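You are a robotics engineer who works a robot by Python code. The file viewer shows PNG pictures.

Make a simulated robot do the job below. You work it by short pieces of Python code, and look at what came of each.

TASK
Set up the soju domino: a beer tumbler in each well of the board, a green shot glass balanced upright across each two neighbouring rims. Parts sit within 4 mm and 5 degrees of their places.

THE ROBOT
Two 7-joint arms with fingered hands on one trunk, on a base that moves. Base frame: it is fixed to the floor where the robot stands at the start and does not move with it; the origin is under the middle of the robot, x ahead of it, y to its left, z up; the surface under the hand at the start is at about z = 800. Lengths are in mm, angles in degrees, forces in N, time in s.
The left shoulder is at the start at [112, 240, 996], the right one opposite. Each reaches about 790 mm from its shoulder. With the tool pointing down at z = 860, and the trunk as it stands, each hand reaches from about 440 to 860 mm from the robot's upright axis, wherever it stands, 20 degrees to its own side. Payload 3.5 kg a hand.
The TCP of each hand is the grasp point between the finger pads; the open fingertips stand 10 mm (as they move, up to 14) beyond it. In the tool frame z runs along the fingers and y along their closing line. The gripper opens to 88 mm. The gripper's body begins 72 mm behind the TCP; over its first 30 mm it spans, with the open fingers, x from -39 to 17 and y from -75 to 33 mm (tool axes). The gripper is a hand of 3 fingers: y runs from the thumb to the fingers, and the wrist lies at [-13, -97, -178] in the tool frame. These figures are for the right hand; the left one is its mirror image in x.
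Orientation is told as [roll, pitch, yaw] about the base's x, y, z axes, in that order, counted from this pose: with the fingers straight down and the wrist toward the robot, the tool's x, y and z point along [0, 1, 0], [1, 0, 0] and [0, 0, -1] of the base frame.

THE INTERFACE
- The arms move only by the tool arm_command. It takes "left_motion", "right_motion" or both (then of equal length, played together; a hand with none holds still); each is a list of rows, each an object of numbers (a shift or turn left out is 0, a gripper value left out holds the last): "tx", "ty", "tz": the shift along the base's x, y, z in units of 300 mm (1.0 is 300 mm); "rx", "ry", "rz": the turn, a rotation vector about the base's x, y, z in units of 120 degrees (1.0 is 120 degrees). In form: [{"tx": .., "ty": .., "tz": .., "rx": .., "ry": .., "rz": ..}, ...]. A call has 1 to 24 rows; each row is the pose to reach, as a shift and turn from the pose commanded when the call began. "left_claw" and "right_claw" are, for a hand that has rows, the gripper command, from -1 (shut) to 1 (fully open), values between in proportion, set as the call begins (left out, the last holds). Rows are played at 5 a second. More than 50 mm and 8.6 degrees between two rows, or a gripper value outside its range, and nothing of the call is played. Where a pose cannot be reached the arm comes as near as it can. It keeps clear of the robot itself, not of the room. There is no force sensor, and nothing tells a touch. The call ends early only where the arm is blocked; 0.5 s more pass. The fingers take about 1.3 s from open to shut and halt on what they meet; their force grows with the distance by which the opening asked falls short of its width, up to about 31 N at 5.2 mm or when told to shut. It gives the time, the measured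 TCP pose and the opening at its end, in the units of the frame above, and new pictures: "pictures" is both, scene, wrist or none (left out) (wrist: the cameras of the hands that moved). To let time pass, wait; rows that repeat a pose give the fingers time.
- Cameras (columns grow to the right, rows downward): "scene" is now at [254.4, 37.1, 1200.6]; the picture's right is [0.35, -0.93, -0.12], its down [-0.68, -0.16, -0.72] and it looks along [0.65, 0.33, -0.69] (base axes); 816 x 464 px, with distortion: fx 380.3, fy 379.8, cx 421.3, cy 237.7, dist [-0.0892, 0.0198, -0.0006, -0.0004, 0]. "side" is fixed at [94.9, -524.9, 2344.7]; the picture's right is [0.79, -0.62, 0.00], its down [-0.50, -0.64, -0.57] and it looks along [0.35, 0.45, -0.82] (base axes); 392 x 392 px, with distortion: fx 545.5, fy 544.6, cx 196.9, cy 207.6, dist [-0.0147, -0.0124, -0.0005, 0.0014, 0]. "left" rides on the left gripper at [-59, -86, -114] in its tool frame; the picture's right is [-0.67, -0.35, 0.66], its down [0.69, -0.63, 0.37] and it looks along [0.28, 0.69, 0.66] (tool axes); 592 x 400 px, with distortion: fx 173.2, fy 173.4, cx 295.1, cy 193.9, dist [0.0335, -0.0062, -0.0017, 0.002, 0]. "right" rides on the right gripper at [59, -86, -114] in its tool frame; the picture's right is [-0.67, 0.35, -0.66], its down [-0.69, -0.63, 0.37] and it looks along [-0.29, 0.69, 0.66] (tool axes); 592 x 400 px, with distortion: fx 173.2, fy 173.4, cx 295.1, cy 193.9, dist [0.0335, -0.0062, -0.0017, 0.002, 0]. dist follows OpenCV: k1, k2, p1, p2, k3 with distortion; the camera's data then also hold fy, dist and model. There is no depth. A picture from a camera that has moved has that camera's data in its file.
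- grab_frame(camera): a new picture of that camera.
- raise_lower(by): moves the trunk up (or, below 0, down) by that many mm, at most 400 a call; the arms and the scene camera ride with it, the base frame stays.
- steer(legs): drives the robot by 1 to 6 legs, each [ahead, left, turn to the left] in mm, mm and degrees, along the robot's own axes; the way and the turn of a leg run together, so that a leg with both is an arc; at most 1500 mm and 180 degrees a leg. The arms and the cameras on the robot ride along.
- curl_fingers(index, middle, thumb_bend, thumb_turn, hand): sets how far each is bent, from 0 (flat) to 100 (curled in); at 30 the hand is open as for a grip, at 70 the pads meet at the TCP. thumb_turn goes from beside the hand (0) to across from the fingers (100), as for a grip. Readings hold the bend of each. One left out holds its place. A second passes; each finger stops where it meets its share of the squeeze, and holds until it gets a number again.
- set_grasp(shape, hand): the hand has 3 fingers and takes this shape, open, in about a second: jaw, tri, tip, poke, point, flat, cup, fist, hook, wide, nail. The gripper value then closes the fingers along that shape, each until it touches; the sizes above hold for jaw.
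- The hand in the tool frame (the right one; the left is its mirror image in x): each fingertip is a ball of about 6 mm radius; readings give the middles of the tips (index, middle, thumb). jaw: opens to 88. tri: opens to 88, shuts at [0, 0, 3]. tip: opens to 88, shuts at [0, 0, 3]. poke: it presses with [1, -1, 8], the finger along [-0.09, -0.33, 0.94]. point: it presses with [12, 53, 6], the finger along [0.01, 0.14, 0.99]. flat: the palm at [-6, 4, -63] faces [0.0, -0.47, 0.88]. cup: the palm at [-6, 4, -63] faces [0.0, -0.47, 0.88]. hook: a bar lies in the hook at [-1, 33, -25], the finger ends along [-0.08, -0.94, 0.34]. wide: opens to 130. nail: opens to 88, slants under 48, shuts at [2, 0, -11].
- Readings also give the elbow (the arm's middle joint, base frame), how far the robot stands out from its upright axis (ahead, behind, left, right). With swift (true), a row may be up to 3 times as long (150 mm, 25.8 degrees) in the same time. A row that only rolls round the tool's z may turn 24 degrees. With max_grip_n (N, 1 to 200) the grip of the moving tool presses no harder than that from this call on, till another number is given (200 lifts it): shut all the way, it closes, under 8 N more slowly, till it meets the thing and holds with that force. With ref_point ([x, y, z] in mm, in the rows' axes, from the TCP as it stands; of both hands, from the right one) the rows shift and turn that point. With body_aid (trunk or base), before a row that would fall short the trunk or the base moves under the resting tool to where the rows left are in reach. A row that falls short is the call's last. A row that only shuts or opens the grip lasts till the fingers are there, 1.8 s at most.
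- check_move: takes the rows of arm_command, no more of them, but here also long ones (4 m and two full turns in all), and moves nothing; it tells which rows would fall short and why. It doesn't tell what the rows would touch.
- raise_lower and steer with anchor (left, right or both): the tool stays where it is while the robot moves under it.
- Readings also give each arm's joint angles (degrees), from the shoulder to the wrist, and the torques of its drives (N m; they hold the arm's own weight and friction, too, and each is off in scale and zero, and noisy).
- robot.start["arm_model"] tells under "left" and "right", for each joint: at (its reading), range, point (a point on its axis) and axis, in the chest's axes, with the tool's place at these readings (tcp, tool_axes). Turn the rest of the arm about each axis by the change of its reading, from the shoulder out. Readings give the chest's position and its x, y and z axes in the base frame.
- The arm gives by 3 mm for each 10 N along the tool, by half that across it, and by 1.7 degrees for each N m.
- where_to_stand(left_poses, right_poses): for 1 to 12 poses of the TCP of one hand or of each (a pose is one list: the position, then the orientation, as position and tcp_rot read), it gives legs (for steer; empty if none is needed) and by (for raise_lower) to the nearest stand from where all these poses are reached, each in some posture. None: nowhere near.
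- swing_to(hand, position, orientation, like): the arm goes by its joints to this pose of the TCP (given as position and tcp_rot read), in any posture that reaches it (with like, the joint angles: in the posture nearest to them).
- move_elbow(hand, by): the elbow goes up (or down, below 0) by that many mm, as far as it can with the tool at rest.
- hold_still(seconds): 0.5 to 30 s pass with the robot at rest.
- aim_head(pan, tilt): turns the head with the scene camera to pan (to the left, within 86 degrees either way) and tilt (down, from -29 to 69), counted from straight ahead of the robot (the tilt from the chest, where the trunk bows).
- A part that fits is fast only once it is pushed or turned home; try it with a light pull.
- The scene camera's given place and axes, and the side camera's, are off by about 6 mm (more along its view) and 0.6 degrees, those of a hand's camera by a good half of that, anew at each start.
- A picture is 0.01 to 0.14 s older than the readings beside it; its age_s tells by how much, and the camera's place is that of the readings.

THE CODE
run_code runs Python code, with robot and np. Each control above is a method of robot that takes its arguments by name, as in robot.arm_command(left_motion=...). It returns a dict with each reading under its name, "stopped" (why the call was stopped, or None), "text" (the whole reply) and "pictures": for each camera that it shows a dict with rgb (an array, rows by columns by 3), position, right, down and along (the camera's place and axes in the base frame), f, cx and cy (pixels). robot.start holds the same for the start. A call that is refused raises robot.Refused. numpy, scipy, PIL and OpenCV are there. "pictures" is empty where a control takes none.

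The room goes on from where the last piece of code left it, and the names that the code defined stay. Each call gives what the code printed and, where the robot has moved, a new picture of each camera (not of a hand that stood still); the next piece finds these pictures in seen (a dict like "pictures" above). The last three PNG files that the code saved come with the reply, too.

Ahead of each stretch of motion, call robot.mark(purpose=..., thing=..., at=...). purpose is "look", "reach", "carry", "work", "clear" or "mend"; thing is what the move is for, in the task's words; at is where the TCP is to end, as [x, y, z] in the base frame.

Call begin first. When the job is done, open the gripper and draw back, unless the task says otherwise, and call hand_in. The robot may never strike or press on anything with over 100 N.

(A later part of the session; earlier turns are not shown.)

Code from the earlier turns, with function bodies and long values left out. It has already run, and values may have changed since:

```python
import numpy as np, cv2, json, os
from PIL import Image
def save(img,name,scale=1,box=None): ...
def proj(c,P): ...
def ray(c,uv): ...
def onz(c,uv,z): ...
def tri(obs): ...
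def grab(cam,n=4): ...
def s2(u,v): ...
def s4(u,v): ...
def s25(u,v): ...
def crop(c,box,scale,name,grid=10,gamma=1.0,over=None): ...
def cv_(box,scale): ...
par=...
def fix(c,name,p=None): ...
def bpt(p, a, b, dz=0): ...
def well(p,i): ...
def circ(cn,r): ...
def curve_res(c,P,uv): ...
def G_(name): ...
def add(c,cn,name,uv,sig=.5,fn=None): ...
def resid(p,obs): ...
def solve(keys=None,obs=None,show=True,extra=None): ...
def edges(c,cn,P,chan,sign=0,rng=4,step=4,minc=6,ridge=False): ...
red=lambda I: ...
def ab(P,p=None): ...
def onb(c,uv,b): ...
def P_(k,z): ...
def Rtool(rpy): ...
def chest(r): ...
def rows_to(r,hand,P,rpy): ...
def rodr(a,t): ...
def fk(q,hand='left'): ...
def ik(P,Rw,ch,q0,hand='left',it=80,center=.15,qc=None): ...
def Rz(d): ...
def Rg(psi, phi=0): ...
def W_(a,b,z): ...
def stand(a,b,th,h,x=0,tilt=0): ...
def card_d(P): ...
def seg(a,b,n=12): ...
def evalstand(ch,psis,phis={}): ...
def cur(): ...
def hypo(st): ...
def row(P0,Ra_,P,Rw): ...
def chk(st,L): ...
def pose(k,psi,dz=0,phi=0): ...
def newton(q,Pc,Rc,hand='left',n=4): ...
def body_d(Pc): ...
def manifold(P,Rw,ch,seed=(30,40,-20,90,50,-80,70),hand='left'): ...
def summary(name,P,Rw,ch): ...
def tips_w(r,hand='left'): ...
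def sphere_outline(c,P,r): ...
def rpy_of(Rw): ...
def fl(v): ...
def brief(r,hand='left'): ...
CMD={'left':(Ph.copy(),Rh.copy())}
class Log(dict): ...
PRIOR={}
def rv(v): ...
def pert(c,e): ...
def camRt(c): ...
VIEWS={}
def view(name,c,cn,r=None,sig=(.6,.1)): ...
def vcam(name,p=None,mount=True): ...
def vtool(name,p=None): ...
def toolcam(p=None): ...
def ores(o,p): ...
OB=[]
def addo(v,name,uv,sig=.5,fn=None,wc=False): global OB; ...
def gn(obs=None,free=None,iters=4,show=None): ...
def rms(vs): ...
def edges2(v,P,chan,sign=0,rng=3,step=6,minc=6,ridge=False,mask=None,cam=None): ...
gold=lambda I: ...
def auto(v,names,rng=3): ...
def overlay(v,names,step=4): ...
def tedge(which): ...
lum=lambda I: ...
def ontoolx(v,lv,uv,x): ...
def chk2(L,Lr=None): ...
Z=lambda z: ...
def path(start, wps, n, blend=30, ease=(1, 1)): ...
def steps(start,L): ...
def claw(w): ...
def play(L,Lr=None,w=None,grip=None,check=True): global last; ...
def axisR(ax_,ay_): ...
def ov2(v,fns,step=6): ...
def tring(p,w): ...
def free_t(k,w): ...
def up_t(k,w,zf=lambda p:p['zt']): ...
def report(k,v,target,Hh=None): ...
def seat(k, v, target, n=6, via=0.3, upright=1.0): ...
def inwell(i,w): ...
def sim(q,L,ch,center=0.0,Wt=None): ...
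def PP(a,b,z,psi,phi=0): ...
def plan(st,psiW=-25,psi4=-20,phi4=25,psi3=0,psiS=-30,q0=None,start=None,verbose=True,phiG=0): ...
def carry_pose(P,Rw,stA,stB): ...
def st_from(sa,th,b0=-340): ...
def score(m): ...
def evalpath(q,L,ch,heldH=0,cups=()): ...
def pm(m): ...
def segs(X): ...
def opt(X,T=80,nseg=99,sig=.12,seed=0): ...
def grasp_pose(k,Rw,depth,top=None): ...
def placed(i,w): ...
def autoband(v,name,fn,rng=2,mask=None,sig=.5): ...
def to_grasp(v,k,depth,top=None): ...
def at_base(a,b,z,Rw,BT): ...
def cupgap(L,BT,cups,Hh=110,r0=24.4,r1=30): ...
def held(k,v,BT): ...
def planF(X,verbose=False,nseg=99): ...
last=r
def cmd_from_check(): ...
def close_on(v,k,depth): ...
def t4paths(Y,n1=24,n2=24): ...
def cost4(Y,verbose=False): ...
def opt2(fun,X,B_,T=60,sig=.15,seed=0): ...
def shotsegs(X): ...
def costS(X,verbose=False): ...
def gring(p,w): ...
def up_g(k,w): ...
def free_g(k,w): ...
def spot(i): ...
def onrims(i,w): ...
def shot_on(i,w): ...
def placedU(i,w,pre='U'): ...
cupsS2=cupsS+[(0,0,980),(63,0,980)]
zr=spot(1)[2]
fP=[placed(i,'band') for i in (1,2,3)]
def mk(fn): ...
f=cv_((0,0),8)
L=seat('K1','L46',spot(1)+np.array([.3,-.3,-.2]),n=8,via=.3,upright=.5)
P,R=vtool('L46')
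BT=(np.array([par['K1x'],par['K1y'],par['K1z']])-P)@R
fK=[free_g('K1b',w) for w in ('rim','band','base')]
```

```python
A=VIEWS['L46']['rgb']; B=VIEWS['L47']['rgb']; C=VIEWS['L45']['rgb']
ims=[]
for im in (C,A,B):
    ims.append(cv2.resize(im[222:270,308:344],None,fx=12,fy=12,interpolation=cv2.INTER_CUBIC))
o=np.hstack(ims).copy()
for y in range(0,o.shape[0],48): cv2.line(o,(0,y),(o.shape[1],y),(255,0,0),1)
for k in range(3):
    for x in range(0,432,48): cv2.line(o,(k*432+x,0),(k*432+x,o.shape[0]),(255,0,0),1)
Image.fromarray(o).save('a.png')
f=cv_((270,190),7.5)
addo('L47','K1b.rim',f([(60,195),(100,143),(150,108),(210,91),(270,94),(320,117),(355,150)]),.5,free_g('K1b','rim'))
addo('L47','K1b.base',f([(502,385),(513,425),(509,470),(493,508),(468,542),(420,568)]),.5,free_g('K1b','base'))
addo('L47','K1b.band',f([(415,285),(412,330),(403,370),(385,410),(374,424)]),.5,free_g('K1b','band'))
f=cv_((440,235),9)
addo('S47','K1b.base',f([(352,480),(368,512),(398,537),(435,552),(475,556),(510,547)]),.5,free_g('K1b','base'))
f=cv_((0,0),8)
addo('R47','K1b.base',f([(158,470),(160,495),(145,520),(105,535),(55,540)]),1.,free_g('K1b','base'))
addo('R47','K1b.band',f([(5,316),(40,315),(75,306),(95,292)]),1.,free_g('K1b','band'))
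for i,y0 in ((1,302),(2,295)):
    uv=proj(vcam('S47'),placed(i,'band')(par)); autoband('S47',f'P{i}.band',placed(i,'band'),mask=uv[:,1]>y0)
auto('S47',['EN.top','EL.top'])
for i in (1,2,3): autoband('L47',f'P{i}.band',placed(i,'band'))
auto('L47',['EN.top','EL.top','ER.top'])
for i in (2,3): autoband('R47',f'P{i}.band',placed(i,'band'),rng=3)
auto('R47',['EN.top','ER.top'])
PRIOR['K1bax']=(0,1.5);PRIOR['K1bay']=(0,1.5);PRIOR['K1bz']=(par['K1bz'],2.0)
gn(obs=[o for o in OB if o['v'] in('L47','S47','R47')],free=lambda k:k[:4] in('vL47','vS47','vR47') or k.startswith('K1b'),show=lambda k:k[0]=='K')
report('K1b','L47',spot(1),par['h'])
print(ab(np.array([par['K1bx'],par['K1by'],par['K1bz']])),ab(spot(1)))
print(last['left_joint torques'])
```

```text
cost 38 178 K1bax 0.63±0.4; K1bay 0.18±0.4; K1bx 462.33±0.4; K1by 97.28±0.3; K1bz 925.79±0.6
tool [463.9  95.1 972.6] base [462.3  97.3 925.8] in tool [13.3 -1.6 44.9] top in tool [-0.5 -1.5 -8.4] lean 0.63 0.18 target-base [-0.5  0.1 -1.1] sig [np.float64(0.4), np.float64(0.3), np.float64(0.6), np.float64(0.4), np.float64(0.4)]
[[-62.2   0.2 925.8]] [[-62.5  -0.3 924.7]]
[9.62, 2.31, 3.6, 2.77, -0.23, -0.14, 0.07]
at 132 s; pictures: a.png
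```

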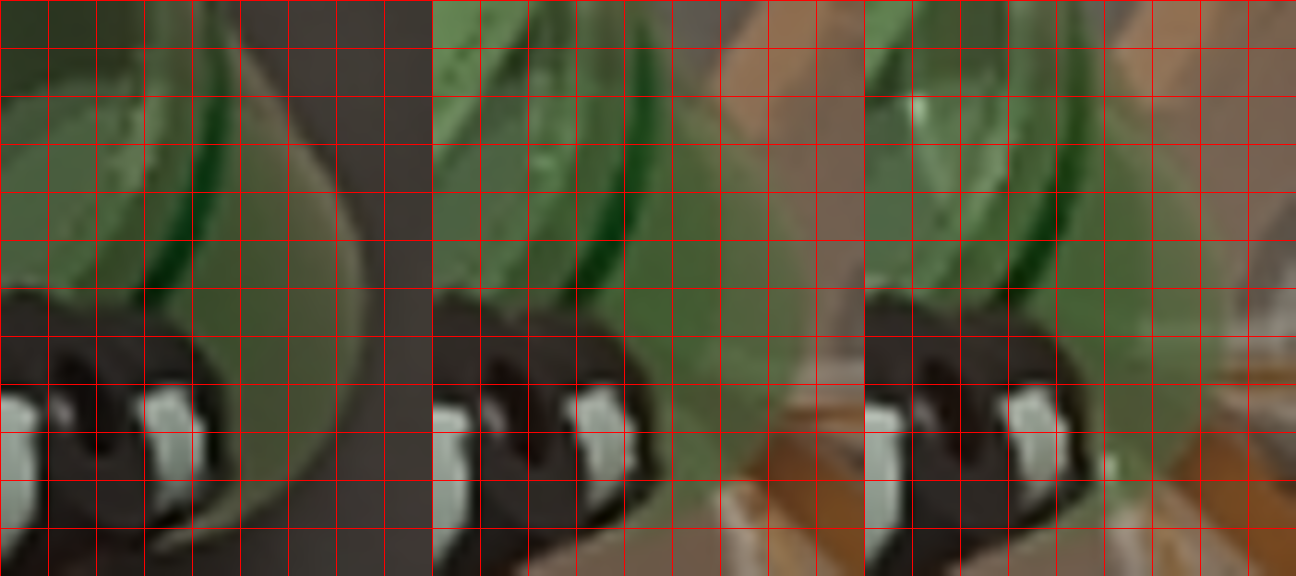

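```python
robot.mark(purpose='clear',thing='last green shot glass',at=fl(CMD['left'][0]))
r=play([CMD['left']],w=68,check=False)
view('L48',grab('left',4),'left',last,sig=(1,.15)); view('R48',grab('right',4),'right',sig=(2,.3)); view('S48',grab('scene',4),'scene',sig=(1,.12))
for i in range(6): par[f'vR48_{i}']=par[f'vR47_{i}']; par[f'vS48_{i}']=par[f'vS47_{i}']; par[f'vL48_{i}']=par[f'vL47_{i}']
fK=[onrims(1,w) for w in ('rim','band','base')]
crop(VIEWS['L48'],(270,190,390,320),7.5,'a.png',gamma=.8,over=ov2('L48',fP+fK,8))
crop(VIEWS['R48'],(0,0,110,120),8,'c.png',gamma=.8,over=ov2('R48',fK+fP,8))
q=np.array(last['left_joint angles']); P0,R0_=CMD['left']
cupsS3=cupsS2+[(-63,0,980)]
outs=[]
for end in (PP(-230,70,1060,-36,10),PP(-250,40,1070,-40,10),PP(-260,80,1050,-36,14),PP(-220,100,1050,-33,14)):
    L=path(CMD['left'],[(P0+Z(65),R0_),end],13,blend=30)
    qe,m,el=evalpath(q,L,chest(last),0,cupsS3); print(qe.round(),pm(m),el,np.round(steps(CMD['left'],L),1)); outs.append(L)
print(np.array([ab(p)[0] for p,_ in outs[0]]).round())
```

```text
t 133.1 stopped None | [465.1, 96.1, 972.7] [-14.0, 0.2, -2.7] w 68.2 q [43.1, 33.0, -51.3, 131.7, 68.4, -135.7, 144.5] elbow [-370.    94.3 1038.7] chest [63.4, 165.8, 1225.5] tips [[-5.2, 40.3, 3.0], [9.9, 39.8, 2.0], [-0.5, -40.4, 2.6]]
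  err [ 0.9 -0.2  1.9] [ 0.03  0.31 -0.11] step 
[  18.   54.   -0.  153.  100. -134.  114.] mg=14 j=6 j4=-22 j2=51 err=0 elz=1039 card=207 body=99 hand=122 wall=461 cup=118 [-542.   83. 1061.] [26.1  1.5]
[  16.   55.    5.  159.  109. -136.  117.] mg=13 j=6 j4=-37 j2=49 err=0 elz=1039 card=207 body=90 hand=122 wall=492 cup=118 [-555.   80. 1066.] [27.4  2. ]
[   4.   51.   13.  152.   96. -122.   97.] mg=14 j=6 j4=-22 j2=52 err=0 elz=1039 card=207 body=99 hand=122 wall=450 cup=119 [-587.   37. 1041.] [29.3  1.4]
[  14.   52.    2.  146.   91. -123.  104.] mg=15 j=6 j4=-7 j2=53 err=0 elz=1039 card=207 body=99 hand=112 wall=429 cup=118 [-550.   70. 1049.] [26.5  1. ]
[[ -60.    2.  974.]
 [ -60.    2.  985.]
 [ -60.    2. 1005.]
 [ -65.    3. 1026.]
 [ -80.   10. 1038.]
 [-104.   19. 1042.]
 [-128.   29. 1045.]
 [-152.   38. 1049.]
 [-176.   48. 1052.]
 [-199.   58. 1056.]
 [-218.   65. 1058.]
 [-228.   69. 1060.]
 [-230.   70. 1060.]]
at 133 s; pictures: scene, left, side, a.png, c.png
```

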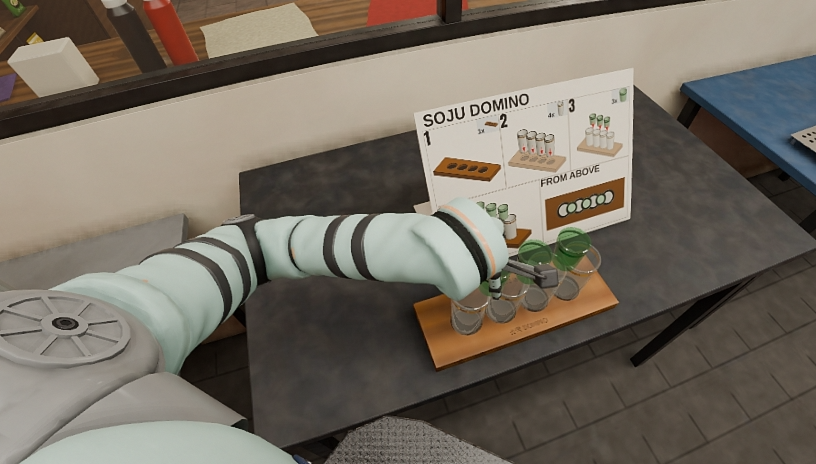

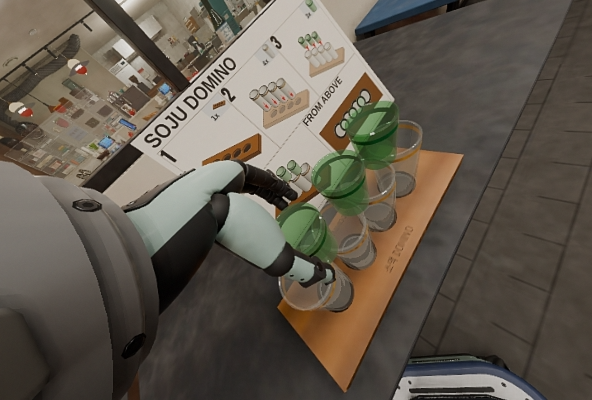

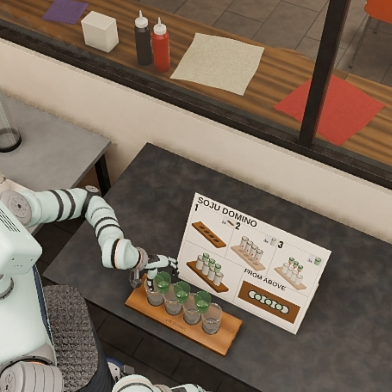

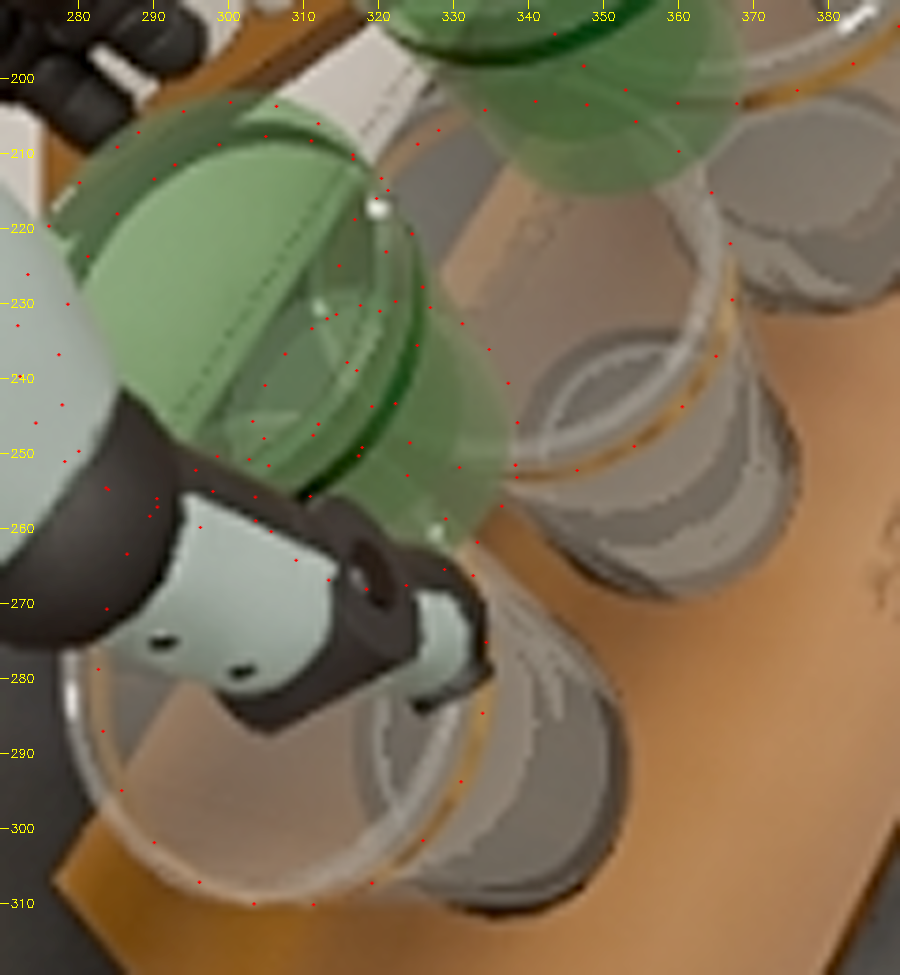

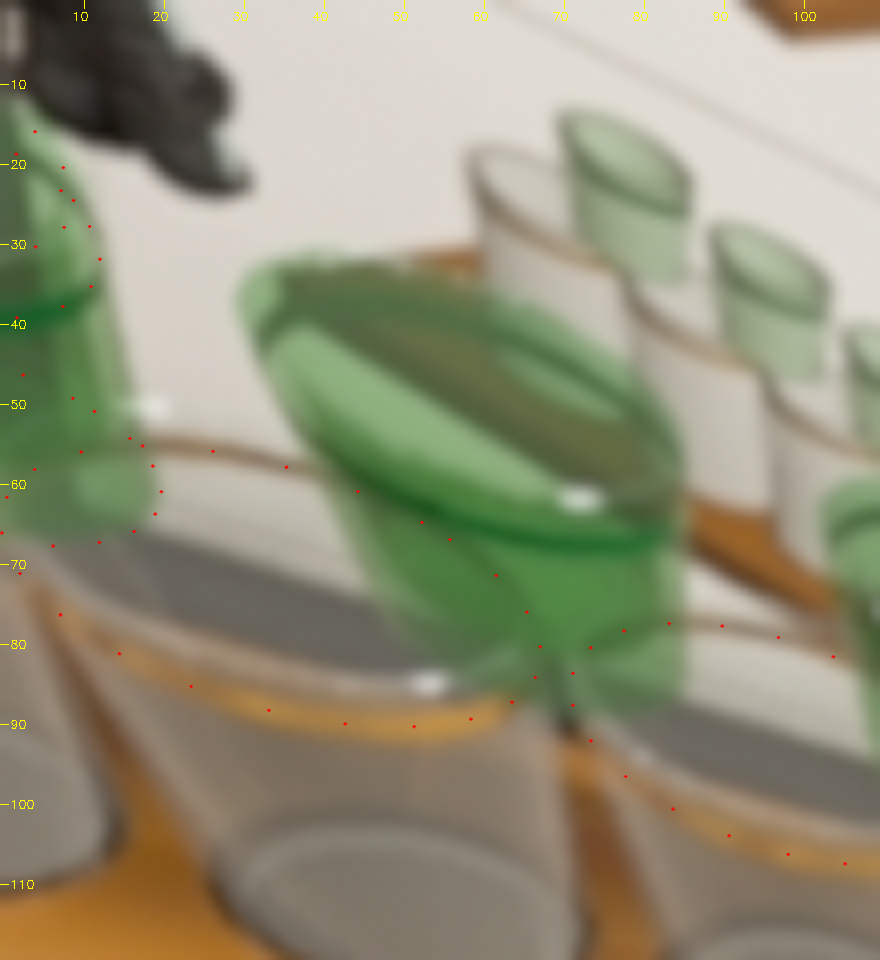

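```python
outs=[]
for wp in ([(P0+Z(55),R0_),PP(-140,95,1025,-33,14),PP(-230,160,1010,-36,14)],
           [(P0+Z(55),R0_),PP(-130,95,1025,-33,14),PP(-220,170,1020,-36,14)],
           [(P0+Z(55),R0_),PP(-130,95,1020,-33,14),PP(-225,150,990,-36,14)],
           [(P0+Z(55),R0_),PP(-130,95,1020,-33,18),PP(-225,160,1010,-36,22)]):
    L=path(CMD['left'],wp,14,blend=30)
    qe,m,el=evalpath(q,L,chest(last),0,cupsS3); print(qe.round(),pm(m),el,np.round(steps(CMD['left'],L),1)); outs.append(L)
print(np.array([ab(p)[0] for p,_ in outs[2]]).round())
```

```text
[  6.  58.   3. 134.  80. -96.  79.] mg=18 j=6 j4=15 j2=47 err=0 elz=1039 card=207 body=99 hand=66 wall=370 cup=118 [-590.   58. 1067.] [28.2  1.6]
[ 10.  58.   1. 131.  81. -98.  80.] mg=18 j=6 j4=18 j2=47 err=0 elz=1039 card=207 body=99 hand=60 wall=360 cup=118 [-578.   70. 1072.] [28.1  1.7]
[  5.  58.  -2. 134.  74. -92.  80.] mg=18 j=6 j4=18 j2=47 err=0 elz=1039 card=207 body=99 hand=60 wall=380 cup=118 [-594.   54. 1066.] [27.8  1.7]
[  3.  58.   5. 131.  81. -86.  74.] mg=19 j=6 j4=17 j2=47 err=0 elz=1039 card=207 body=99 hand=60 wall=367 cup=118 [-602.   49. 1069.] [28.   1.9]
[[ -60.    2.  973.]
 [ -60.    2.  984.]
 [ -61.    2. 1004.]
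 [ -66.    9. 1021.]
 [ -80.   28. 1024.]
 [ -96.   50. 1023.]
 [-113.   72. 1021.]
 [-131.   92. 1018.]
 [-153.  108. 1013.]
 [-176.  122. 1006.]
 [-198.  134.  999.]
 [-214.  144.  993.]
 [-223.  149.  991.]
 [-225.  150.  990.]]
at 133 s; pictures: none, as the robot has not moved
```

```python
L=outs[2]
robot.mark(purpose='clear',thing='last green shot glass',at=fl(L[-1][0]))
r=play(L)
view('L49',grab('left',6),'left',last,sig=(1,.15)); view('R49',grab('right',6),'right',sig=(2,.3)); view('S49',grab('scene',6),'scene',sig=(1,.12))
for i in range(6): par[f'vR49_{i}']=par[f'vR47_{i}']; par[f'vS49_{i}']=par[f'vS47_{i}']
for i in (1,2): par[f'Q{i}a']=0.; par[f'Q{i}b']=0.
fQ=[shot_on(i,w) for i in (1,2,3) for w in ('rim','base')]; fP4=[placed(i,'band') for i in (1,2,3,4)]
crop(VIEWS['S49'],(440,215,615,345),7,'a.png',gamma=.7,over=ov2('S49',fQ+fP4,8))
uv=proj(vcam('L49'),np.array([spot(1),spot(3),W_(-94,0,820),W_(94,0,820)])); print(uv)
x0,y0=(uv.min(0)-[35,45]).astype(int).clip(0); x1,y1=(uv.max(0)+35).astype(int); boxL=(x0,y0,min(x1,592),min(y1,400)); print(boxL)
crop(VIEWS['L49'],boxL,6,'b.png',gamma=.8,over=ov2('L49',fQ+fP4,8))
```

```text
t 136.4 stopped None | [534.8, 305.9, 990.5] [-14.0, 0.0, -12.8] w 68.1 q [5.3, 63.2, -3.5, 135.2, 73.8, -88.3, 81.6] elbow [-601.7   68.  1087.2] chest [62.7, 167.9, 1225.2] tips [[-5.2, 40.3, 3.0], [9.8, 40.0, 2.8], [-0.5, -40.4, 2.6]]
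  err [-0.4 -0.4  0.5] [ 0.    0.   -0.21] step 
[[557.21780526 136.98543228]
 [556.52131347  49.76678671]
 [507.01410791 221.00044006]
 [516.51133695 113.17099225]]
(np.int64(472), np.int64(4), np.int64(592), np.int64(256))
at 136 s; pictures: scene, left, side, a.png, b.png
```

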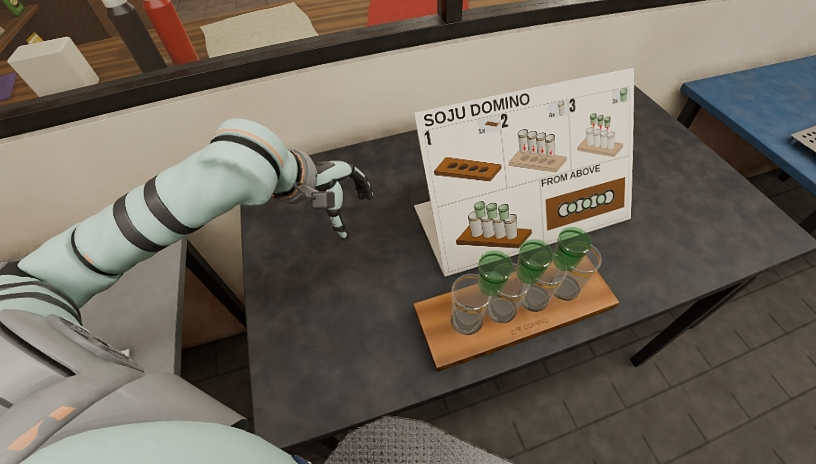

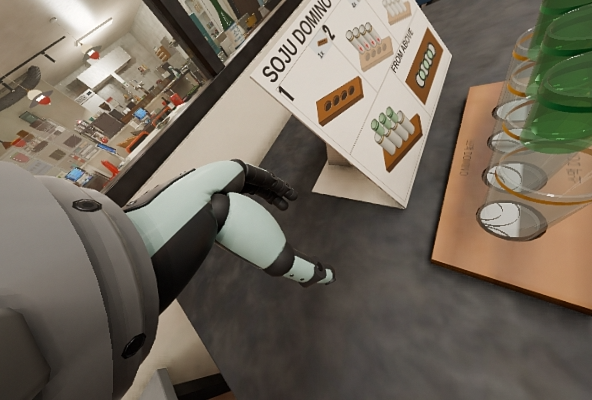

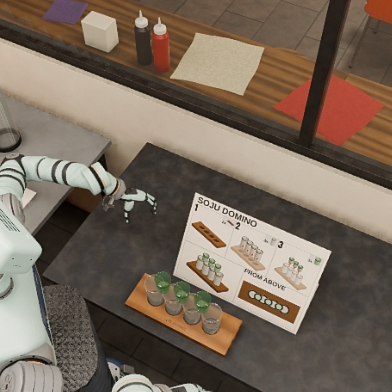

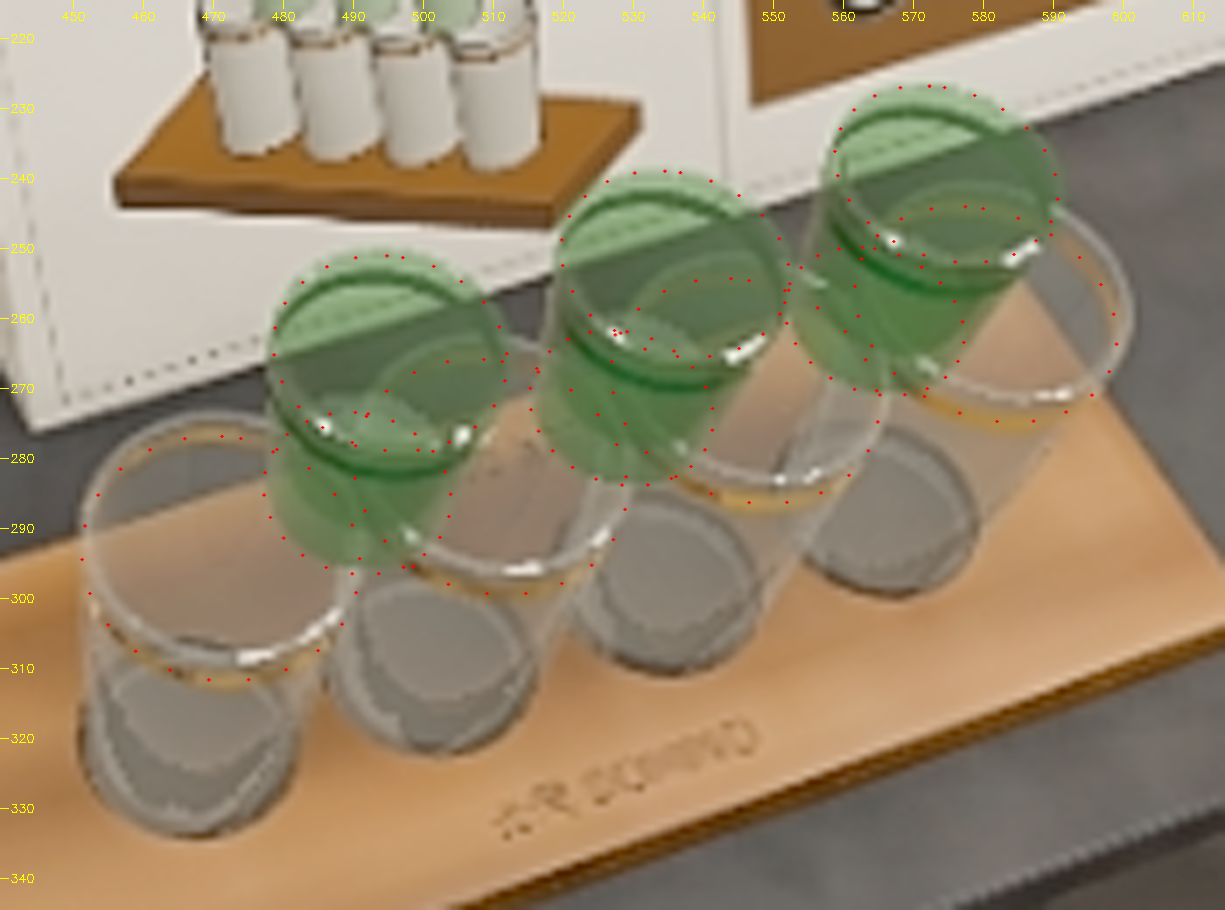

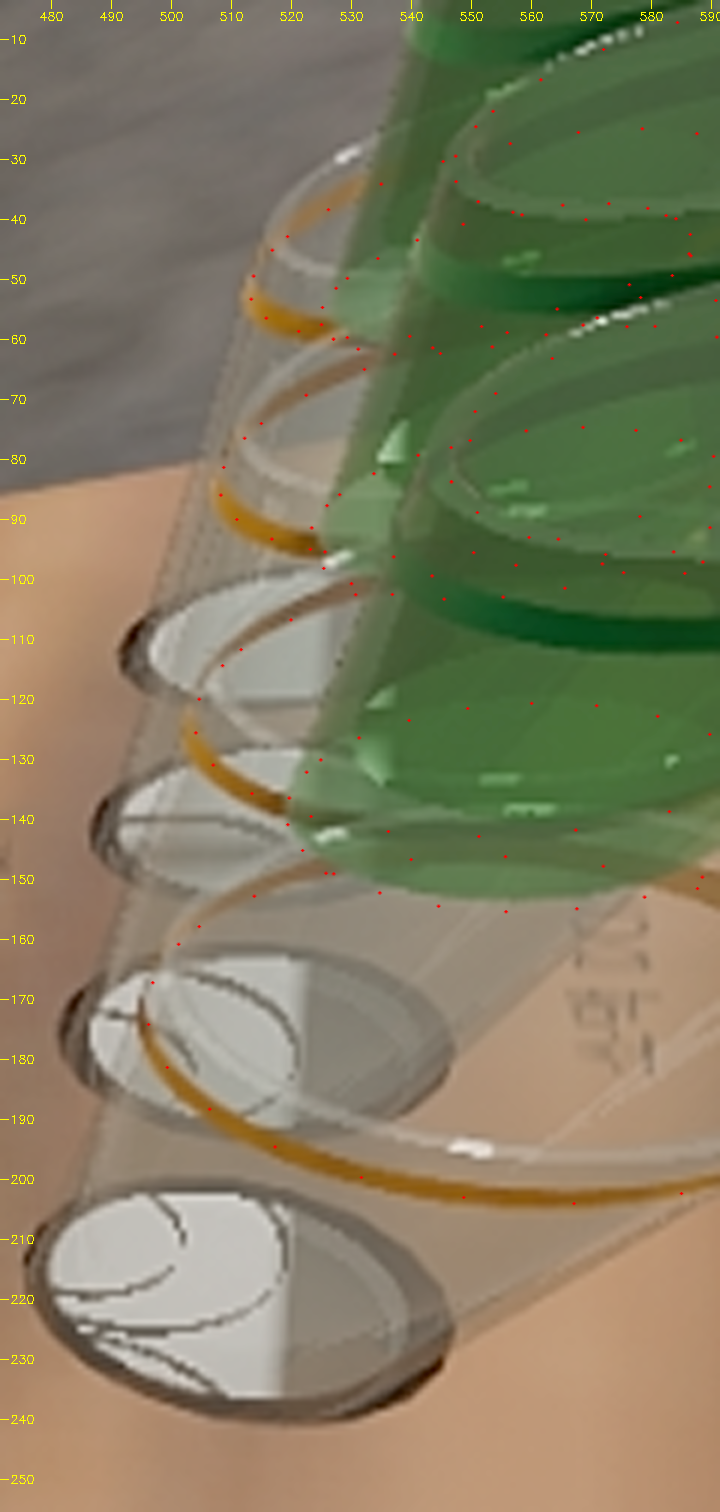

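```python
f=cv_((440,215),7)
pts={1:dict(rim=[(268,345),(288,295),(325,263),(380,250),(430,262),(478,300),(503,345)],base=[(268,490),(282,530),(315,558),(360,572),(400,568)],band=[(283,425),(315,455),(360,472),(405,474),(445,463)]),
     2:dict(rim=[(556,245),(575,205),(612,178),(660,169),(715,181),(760,215),(785,260)],base=[(536,395),(548,440),(580,470),(625,484),(665,478)],band=[(570,335),(605,367),(650,383),(695,386),(722,379)]),
     3:dict(rim=[(829,150),(850,112),(885,90),(925,84),(975,96),(1025,127),(1053,165)],base=[(795,320),(815,357),(850,383),(890,392)],band=[(835,230),(870,266),(915,286),(960,293),(995,287)])}
for i in (1,2,3):
    k=f'F{i}'; b=spot(i); par.update({k+'x':b[0],k+'y':b[1],k+'z':b[2],k+'ax':0.,k+'ay':0.})
    PRIOR[k+'z']=(b[2],.7); PRIOR[k+'ax']=(0,5); PRIOR[k+'ay']=(0,5)
    for w,p in pts[i].items(): addo('S49',f'{k}.{w}',f(p),.5,free_g(k,w))
f=cv_((472,4),6)
addo('L49','F1.base',f([(290,810),(310,848),(370,877),(450,895),(530,898),(610,885),(690,855)]),1.,free_g('F1','base'))
addo('L49','F1.band',f([(405,565),(460,603),(540,625),(630,636),(710,636)]),1.,free_g('F1','band'))
addo('L49','F2.band',f([(425,260),(470,283),(540,294),(620,293)]),1.,free_g('F2','band'))
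for i in (1,2,3,4):
    autoband('S49',f'P{i}.band',placed(i,'band')); autoband('L49',f'P{i}.band',placed(i,'band'),rng=3,sig=.8)
auto('S49',['EN.top','EL.top','ER.top']); auto('L49',['EL.top'])
gn(obs=[o for o in OB if o['v'] in('L49','S49')],free=lambda k:k[:4] in('vL49','vS49') or k[0]=='F' or (k[0]=='P' and k[-1] in 'ab'),show=lambda k:k[0] in'P')
for i in (1,2,3):
    k=f'F{i}'; print(k,(ab(np.array([par[k+a] for a in 'xyz']))[0]-[(i-2)*par['pitch'],0,zr]).round(1),'lean',round(par[k+'ax'],1),round(par[k+'ay'],1))
robot.hold_still(seconds=3)
S=grab('scene',6)['rgb'].astype(float); A=VIEWS['S49']['rgb'].astype(float)
g=lambda im:cv2.cvtColor(im[220:340,445:610].astype(np.float32),cv2.COLOR_RGB2GRAY)
print('shift',cv2.phaseCorrelate(g(A),g(S)),'max diff',abs(g(A)-g(S)).max().round(1),'mean',abs(g(A)-g(S)).mean().round(2))
Image.fromarray(cv2.resize(S[200:380,405:635].astype(np.uint8),None,fx=4.5,fy=4.5,interpolation=cv2.INTER_CUBIC)).save('a.png')
```

```text
cost 27 207 P1a 0.50±0.3; P1b 0.52±0.4; P2a 0.57±0.4; P2b -0.61±0.4; P3a 0.85±0.5; P3b -0.44±0.4; P4a 0.50±0.5; P4b -1.52±0.4
F1 [1.  0.1 0.7] lean -1.8 -0.3
F2 [0.7 0.1 0.7] lean -1.4 -1.1
F3 [ 3.2  1.1 -0. ] lean -2.7 -1.2
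shift ((0.000623581276371965, 0.007781004096145239), 0.9967094193785279) max diff 23.2 mean 0.7
at 139 s; pictures: scene, side, a.png
```

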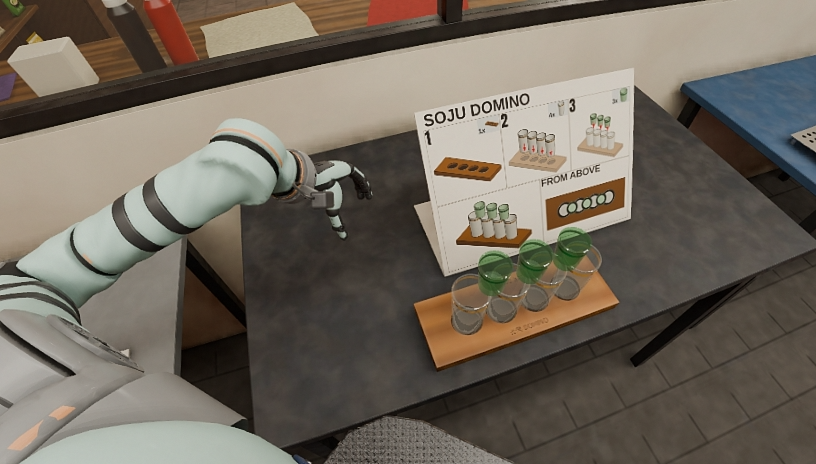

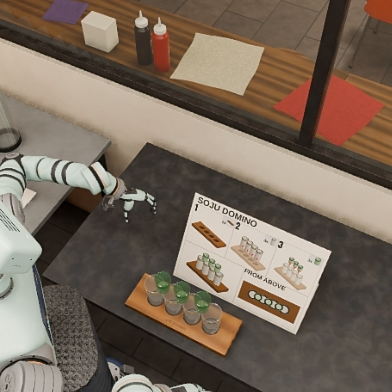

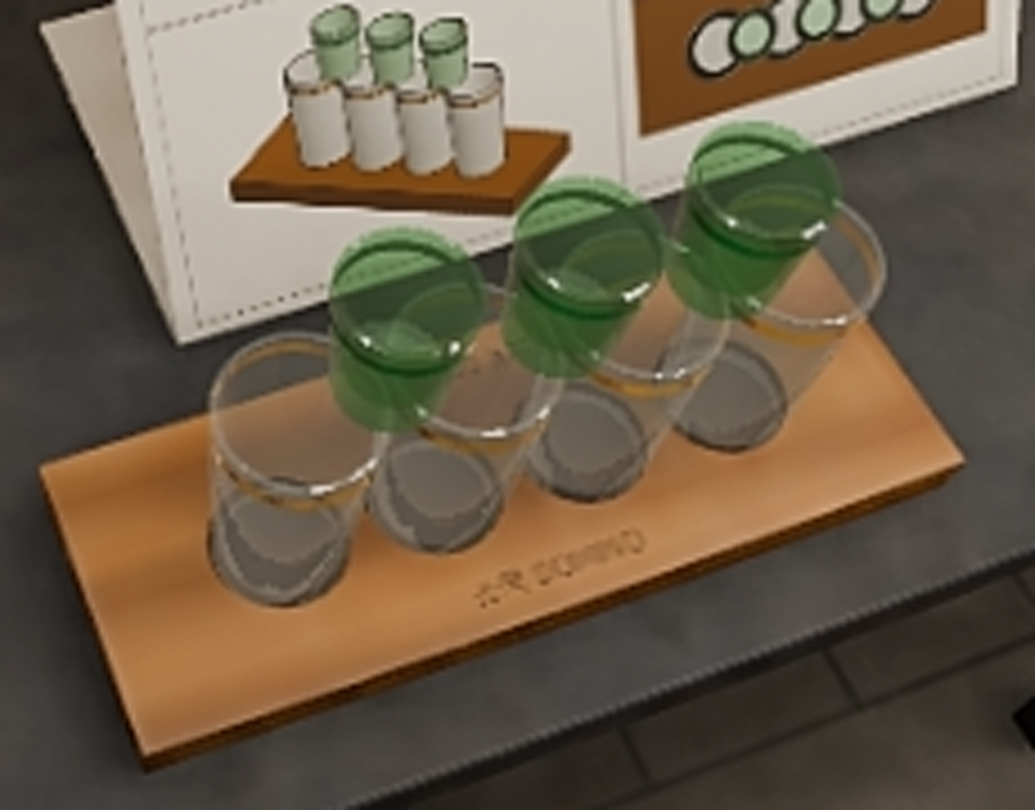

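```python
crop(VIEWS['L47'],(315,90,430,225),8,'a.png',gamma=.8,over=ov2('L47',[shot_on(i,w) for i in (2,3) for w in ('rim','band','base')],8))
crop(VIEWS['R49'],(20,22,175,135),8,'b.png',gamma=.8,over=ov2('R49',[shot_on(i,w) for i in (2,3) for w in ('rim','band','base')],8))
```

```text
at 139 s; pictures: a.png, b.png
```

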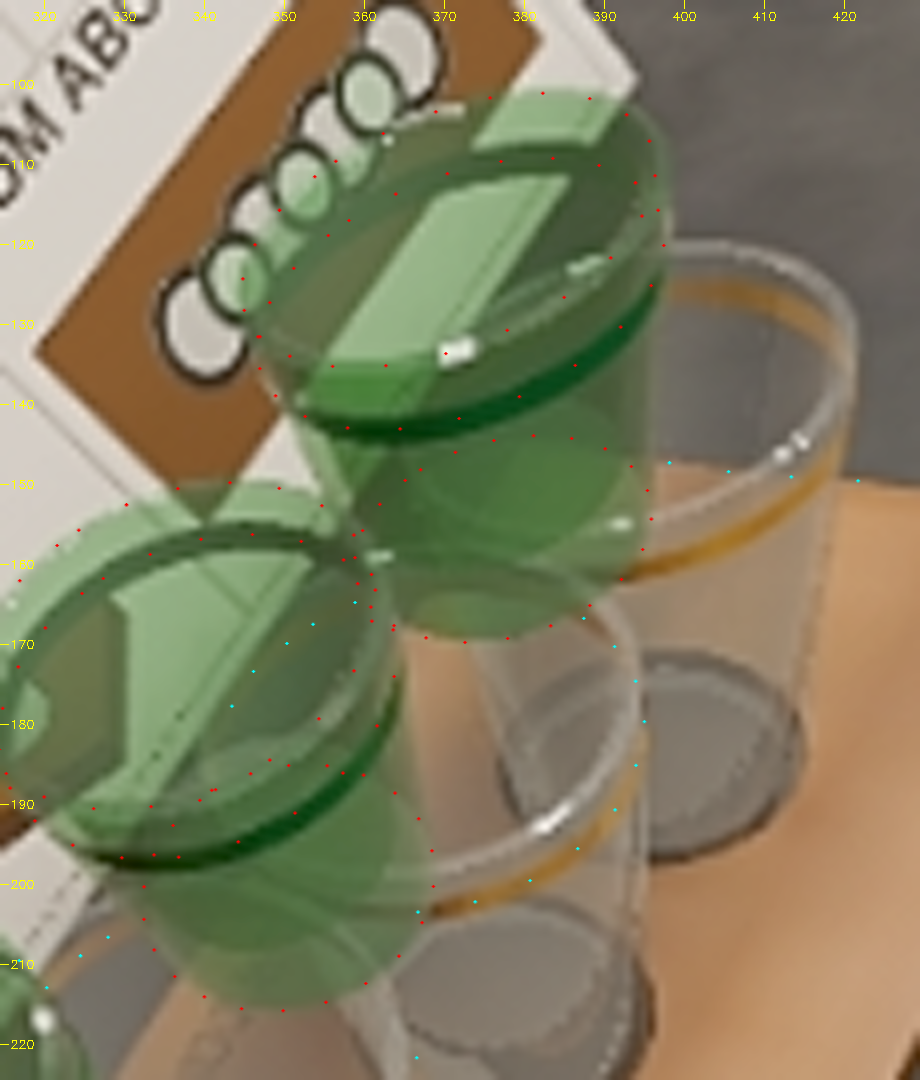

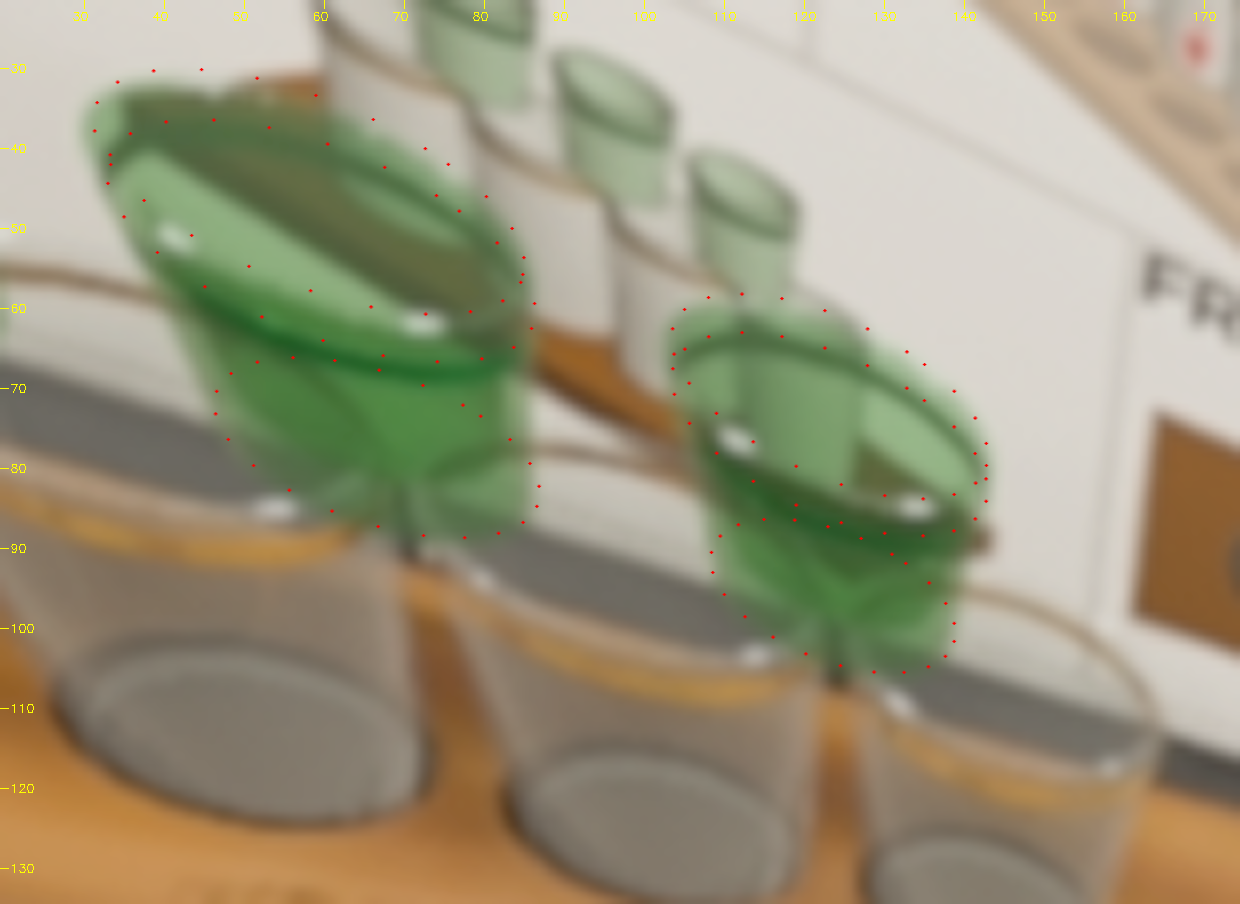

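Request:
hand_in()

```text
Handed in.
```

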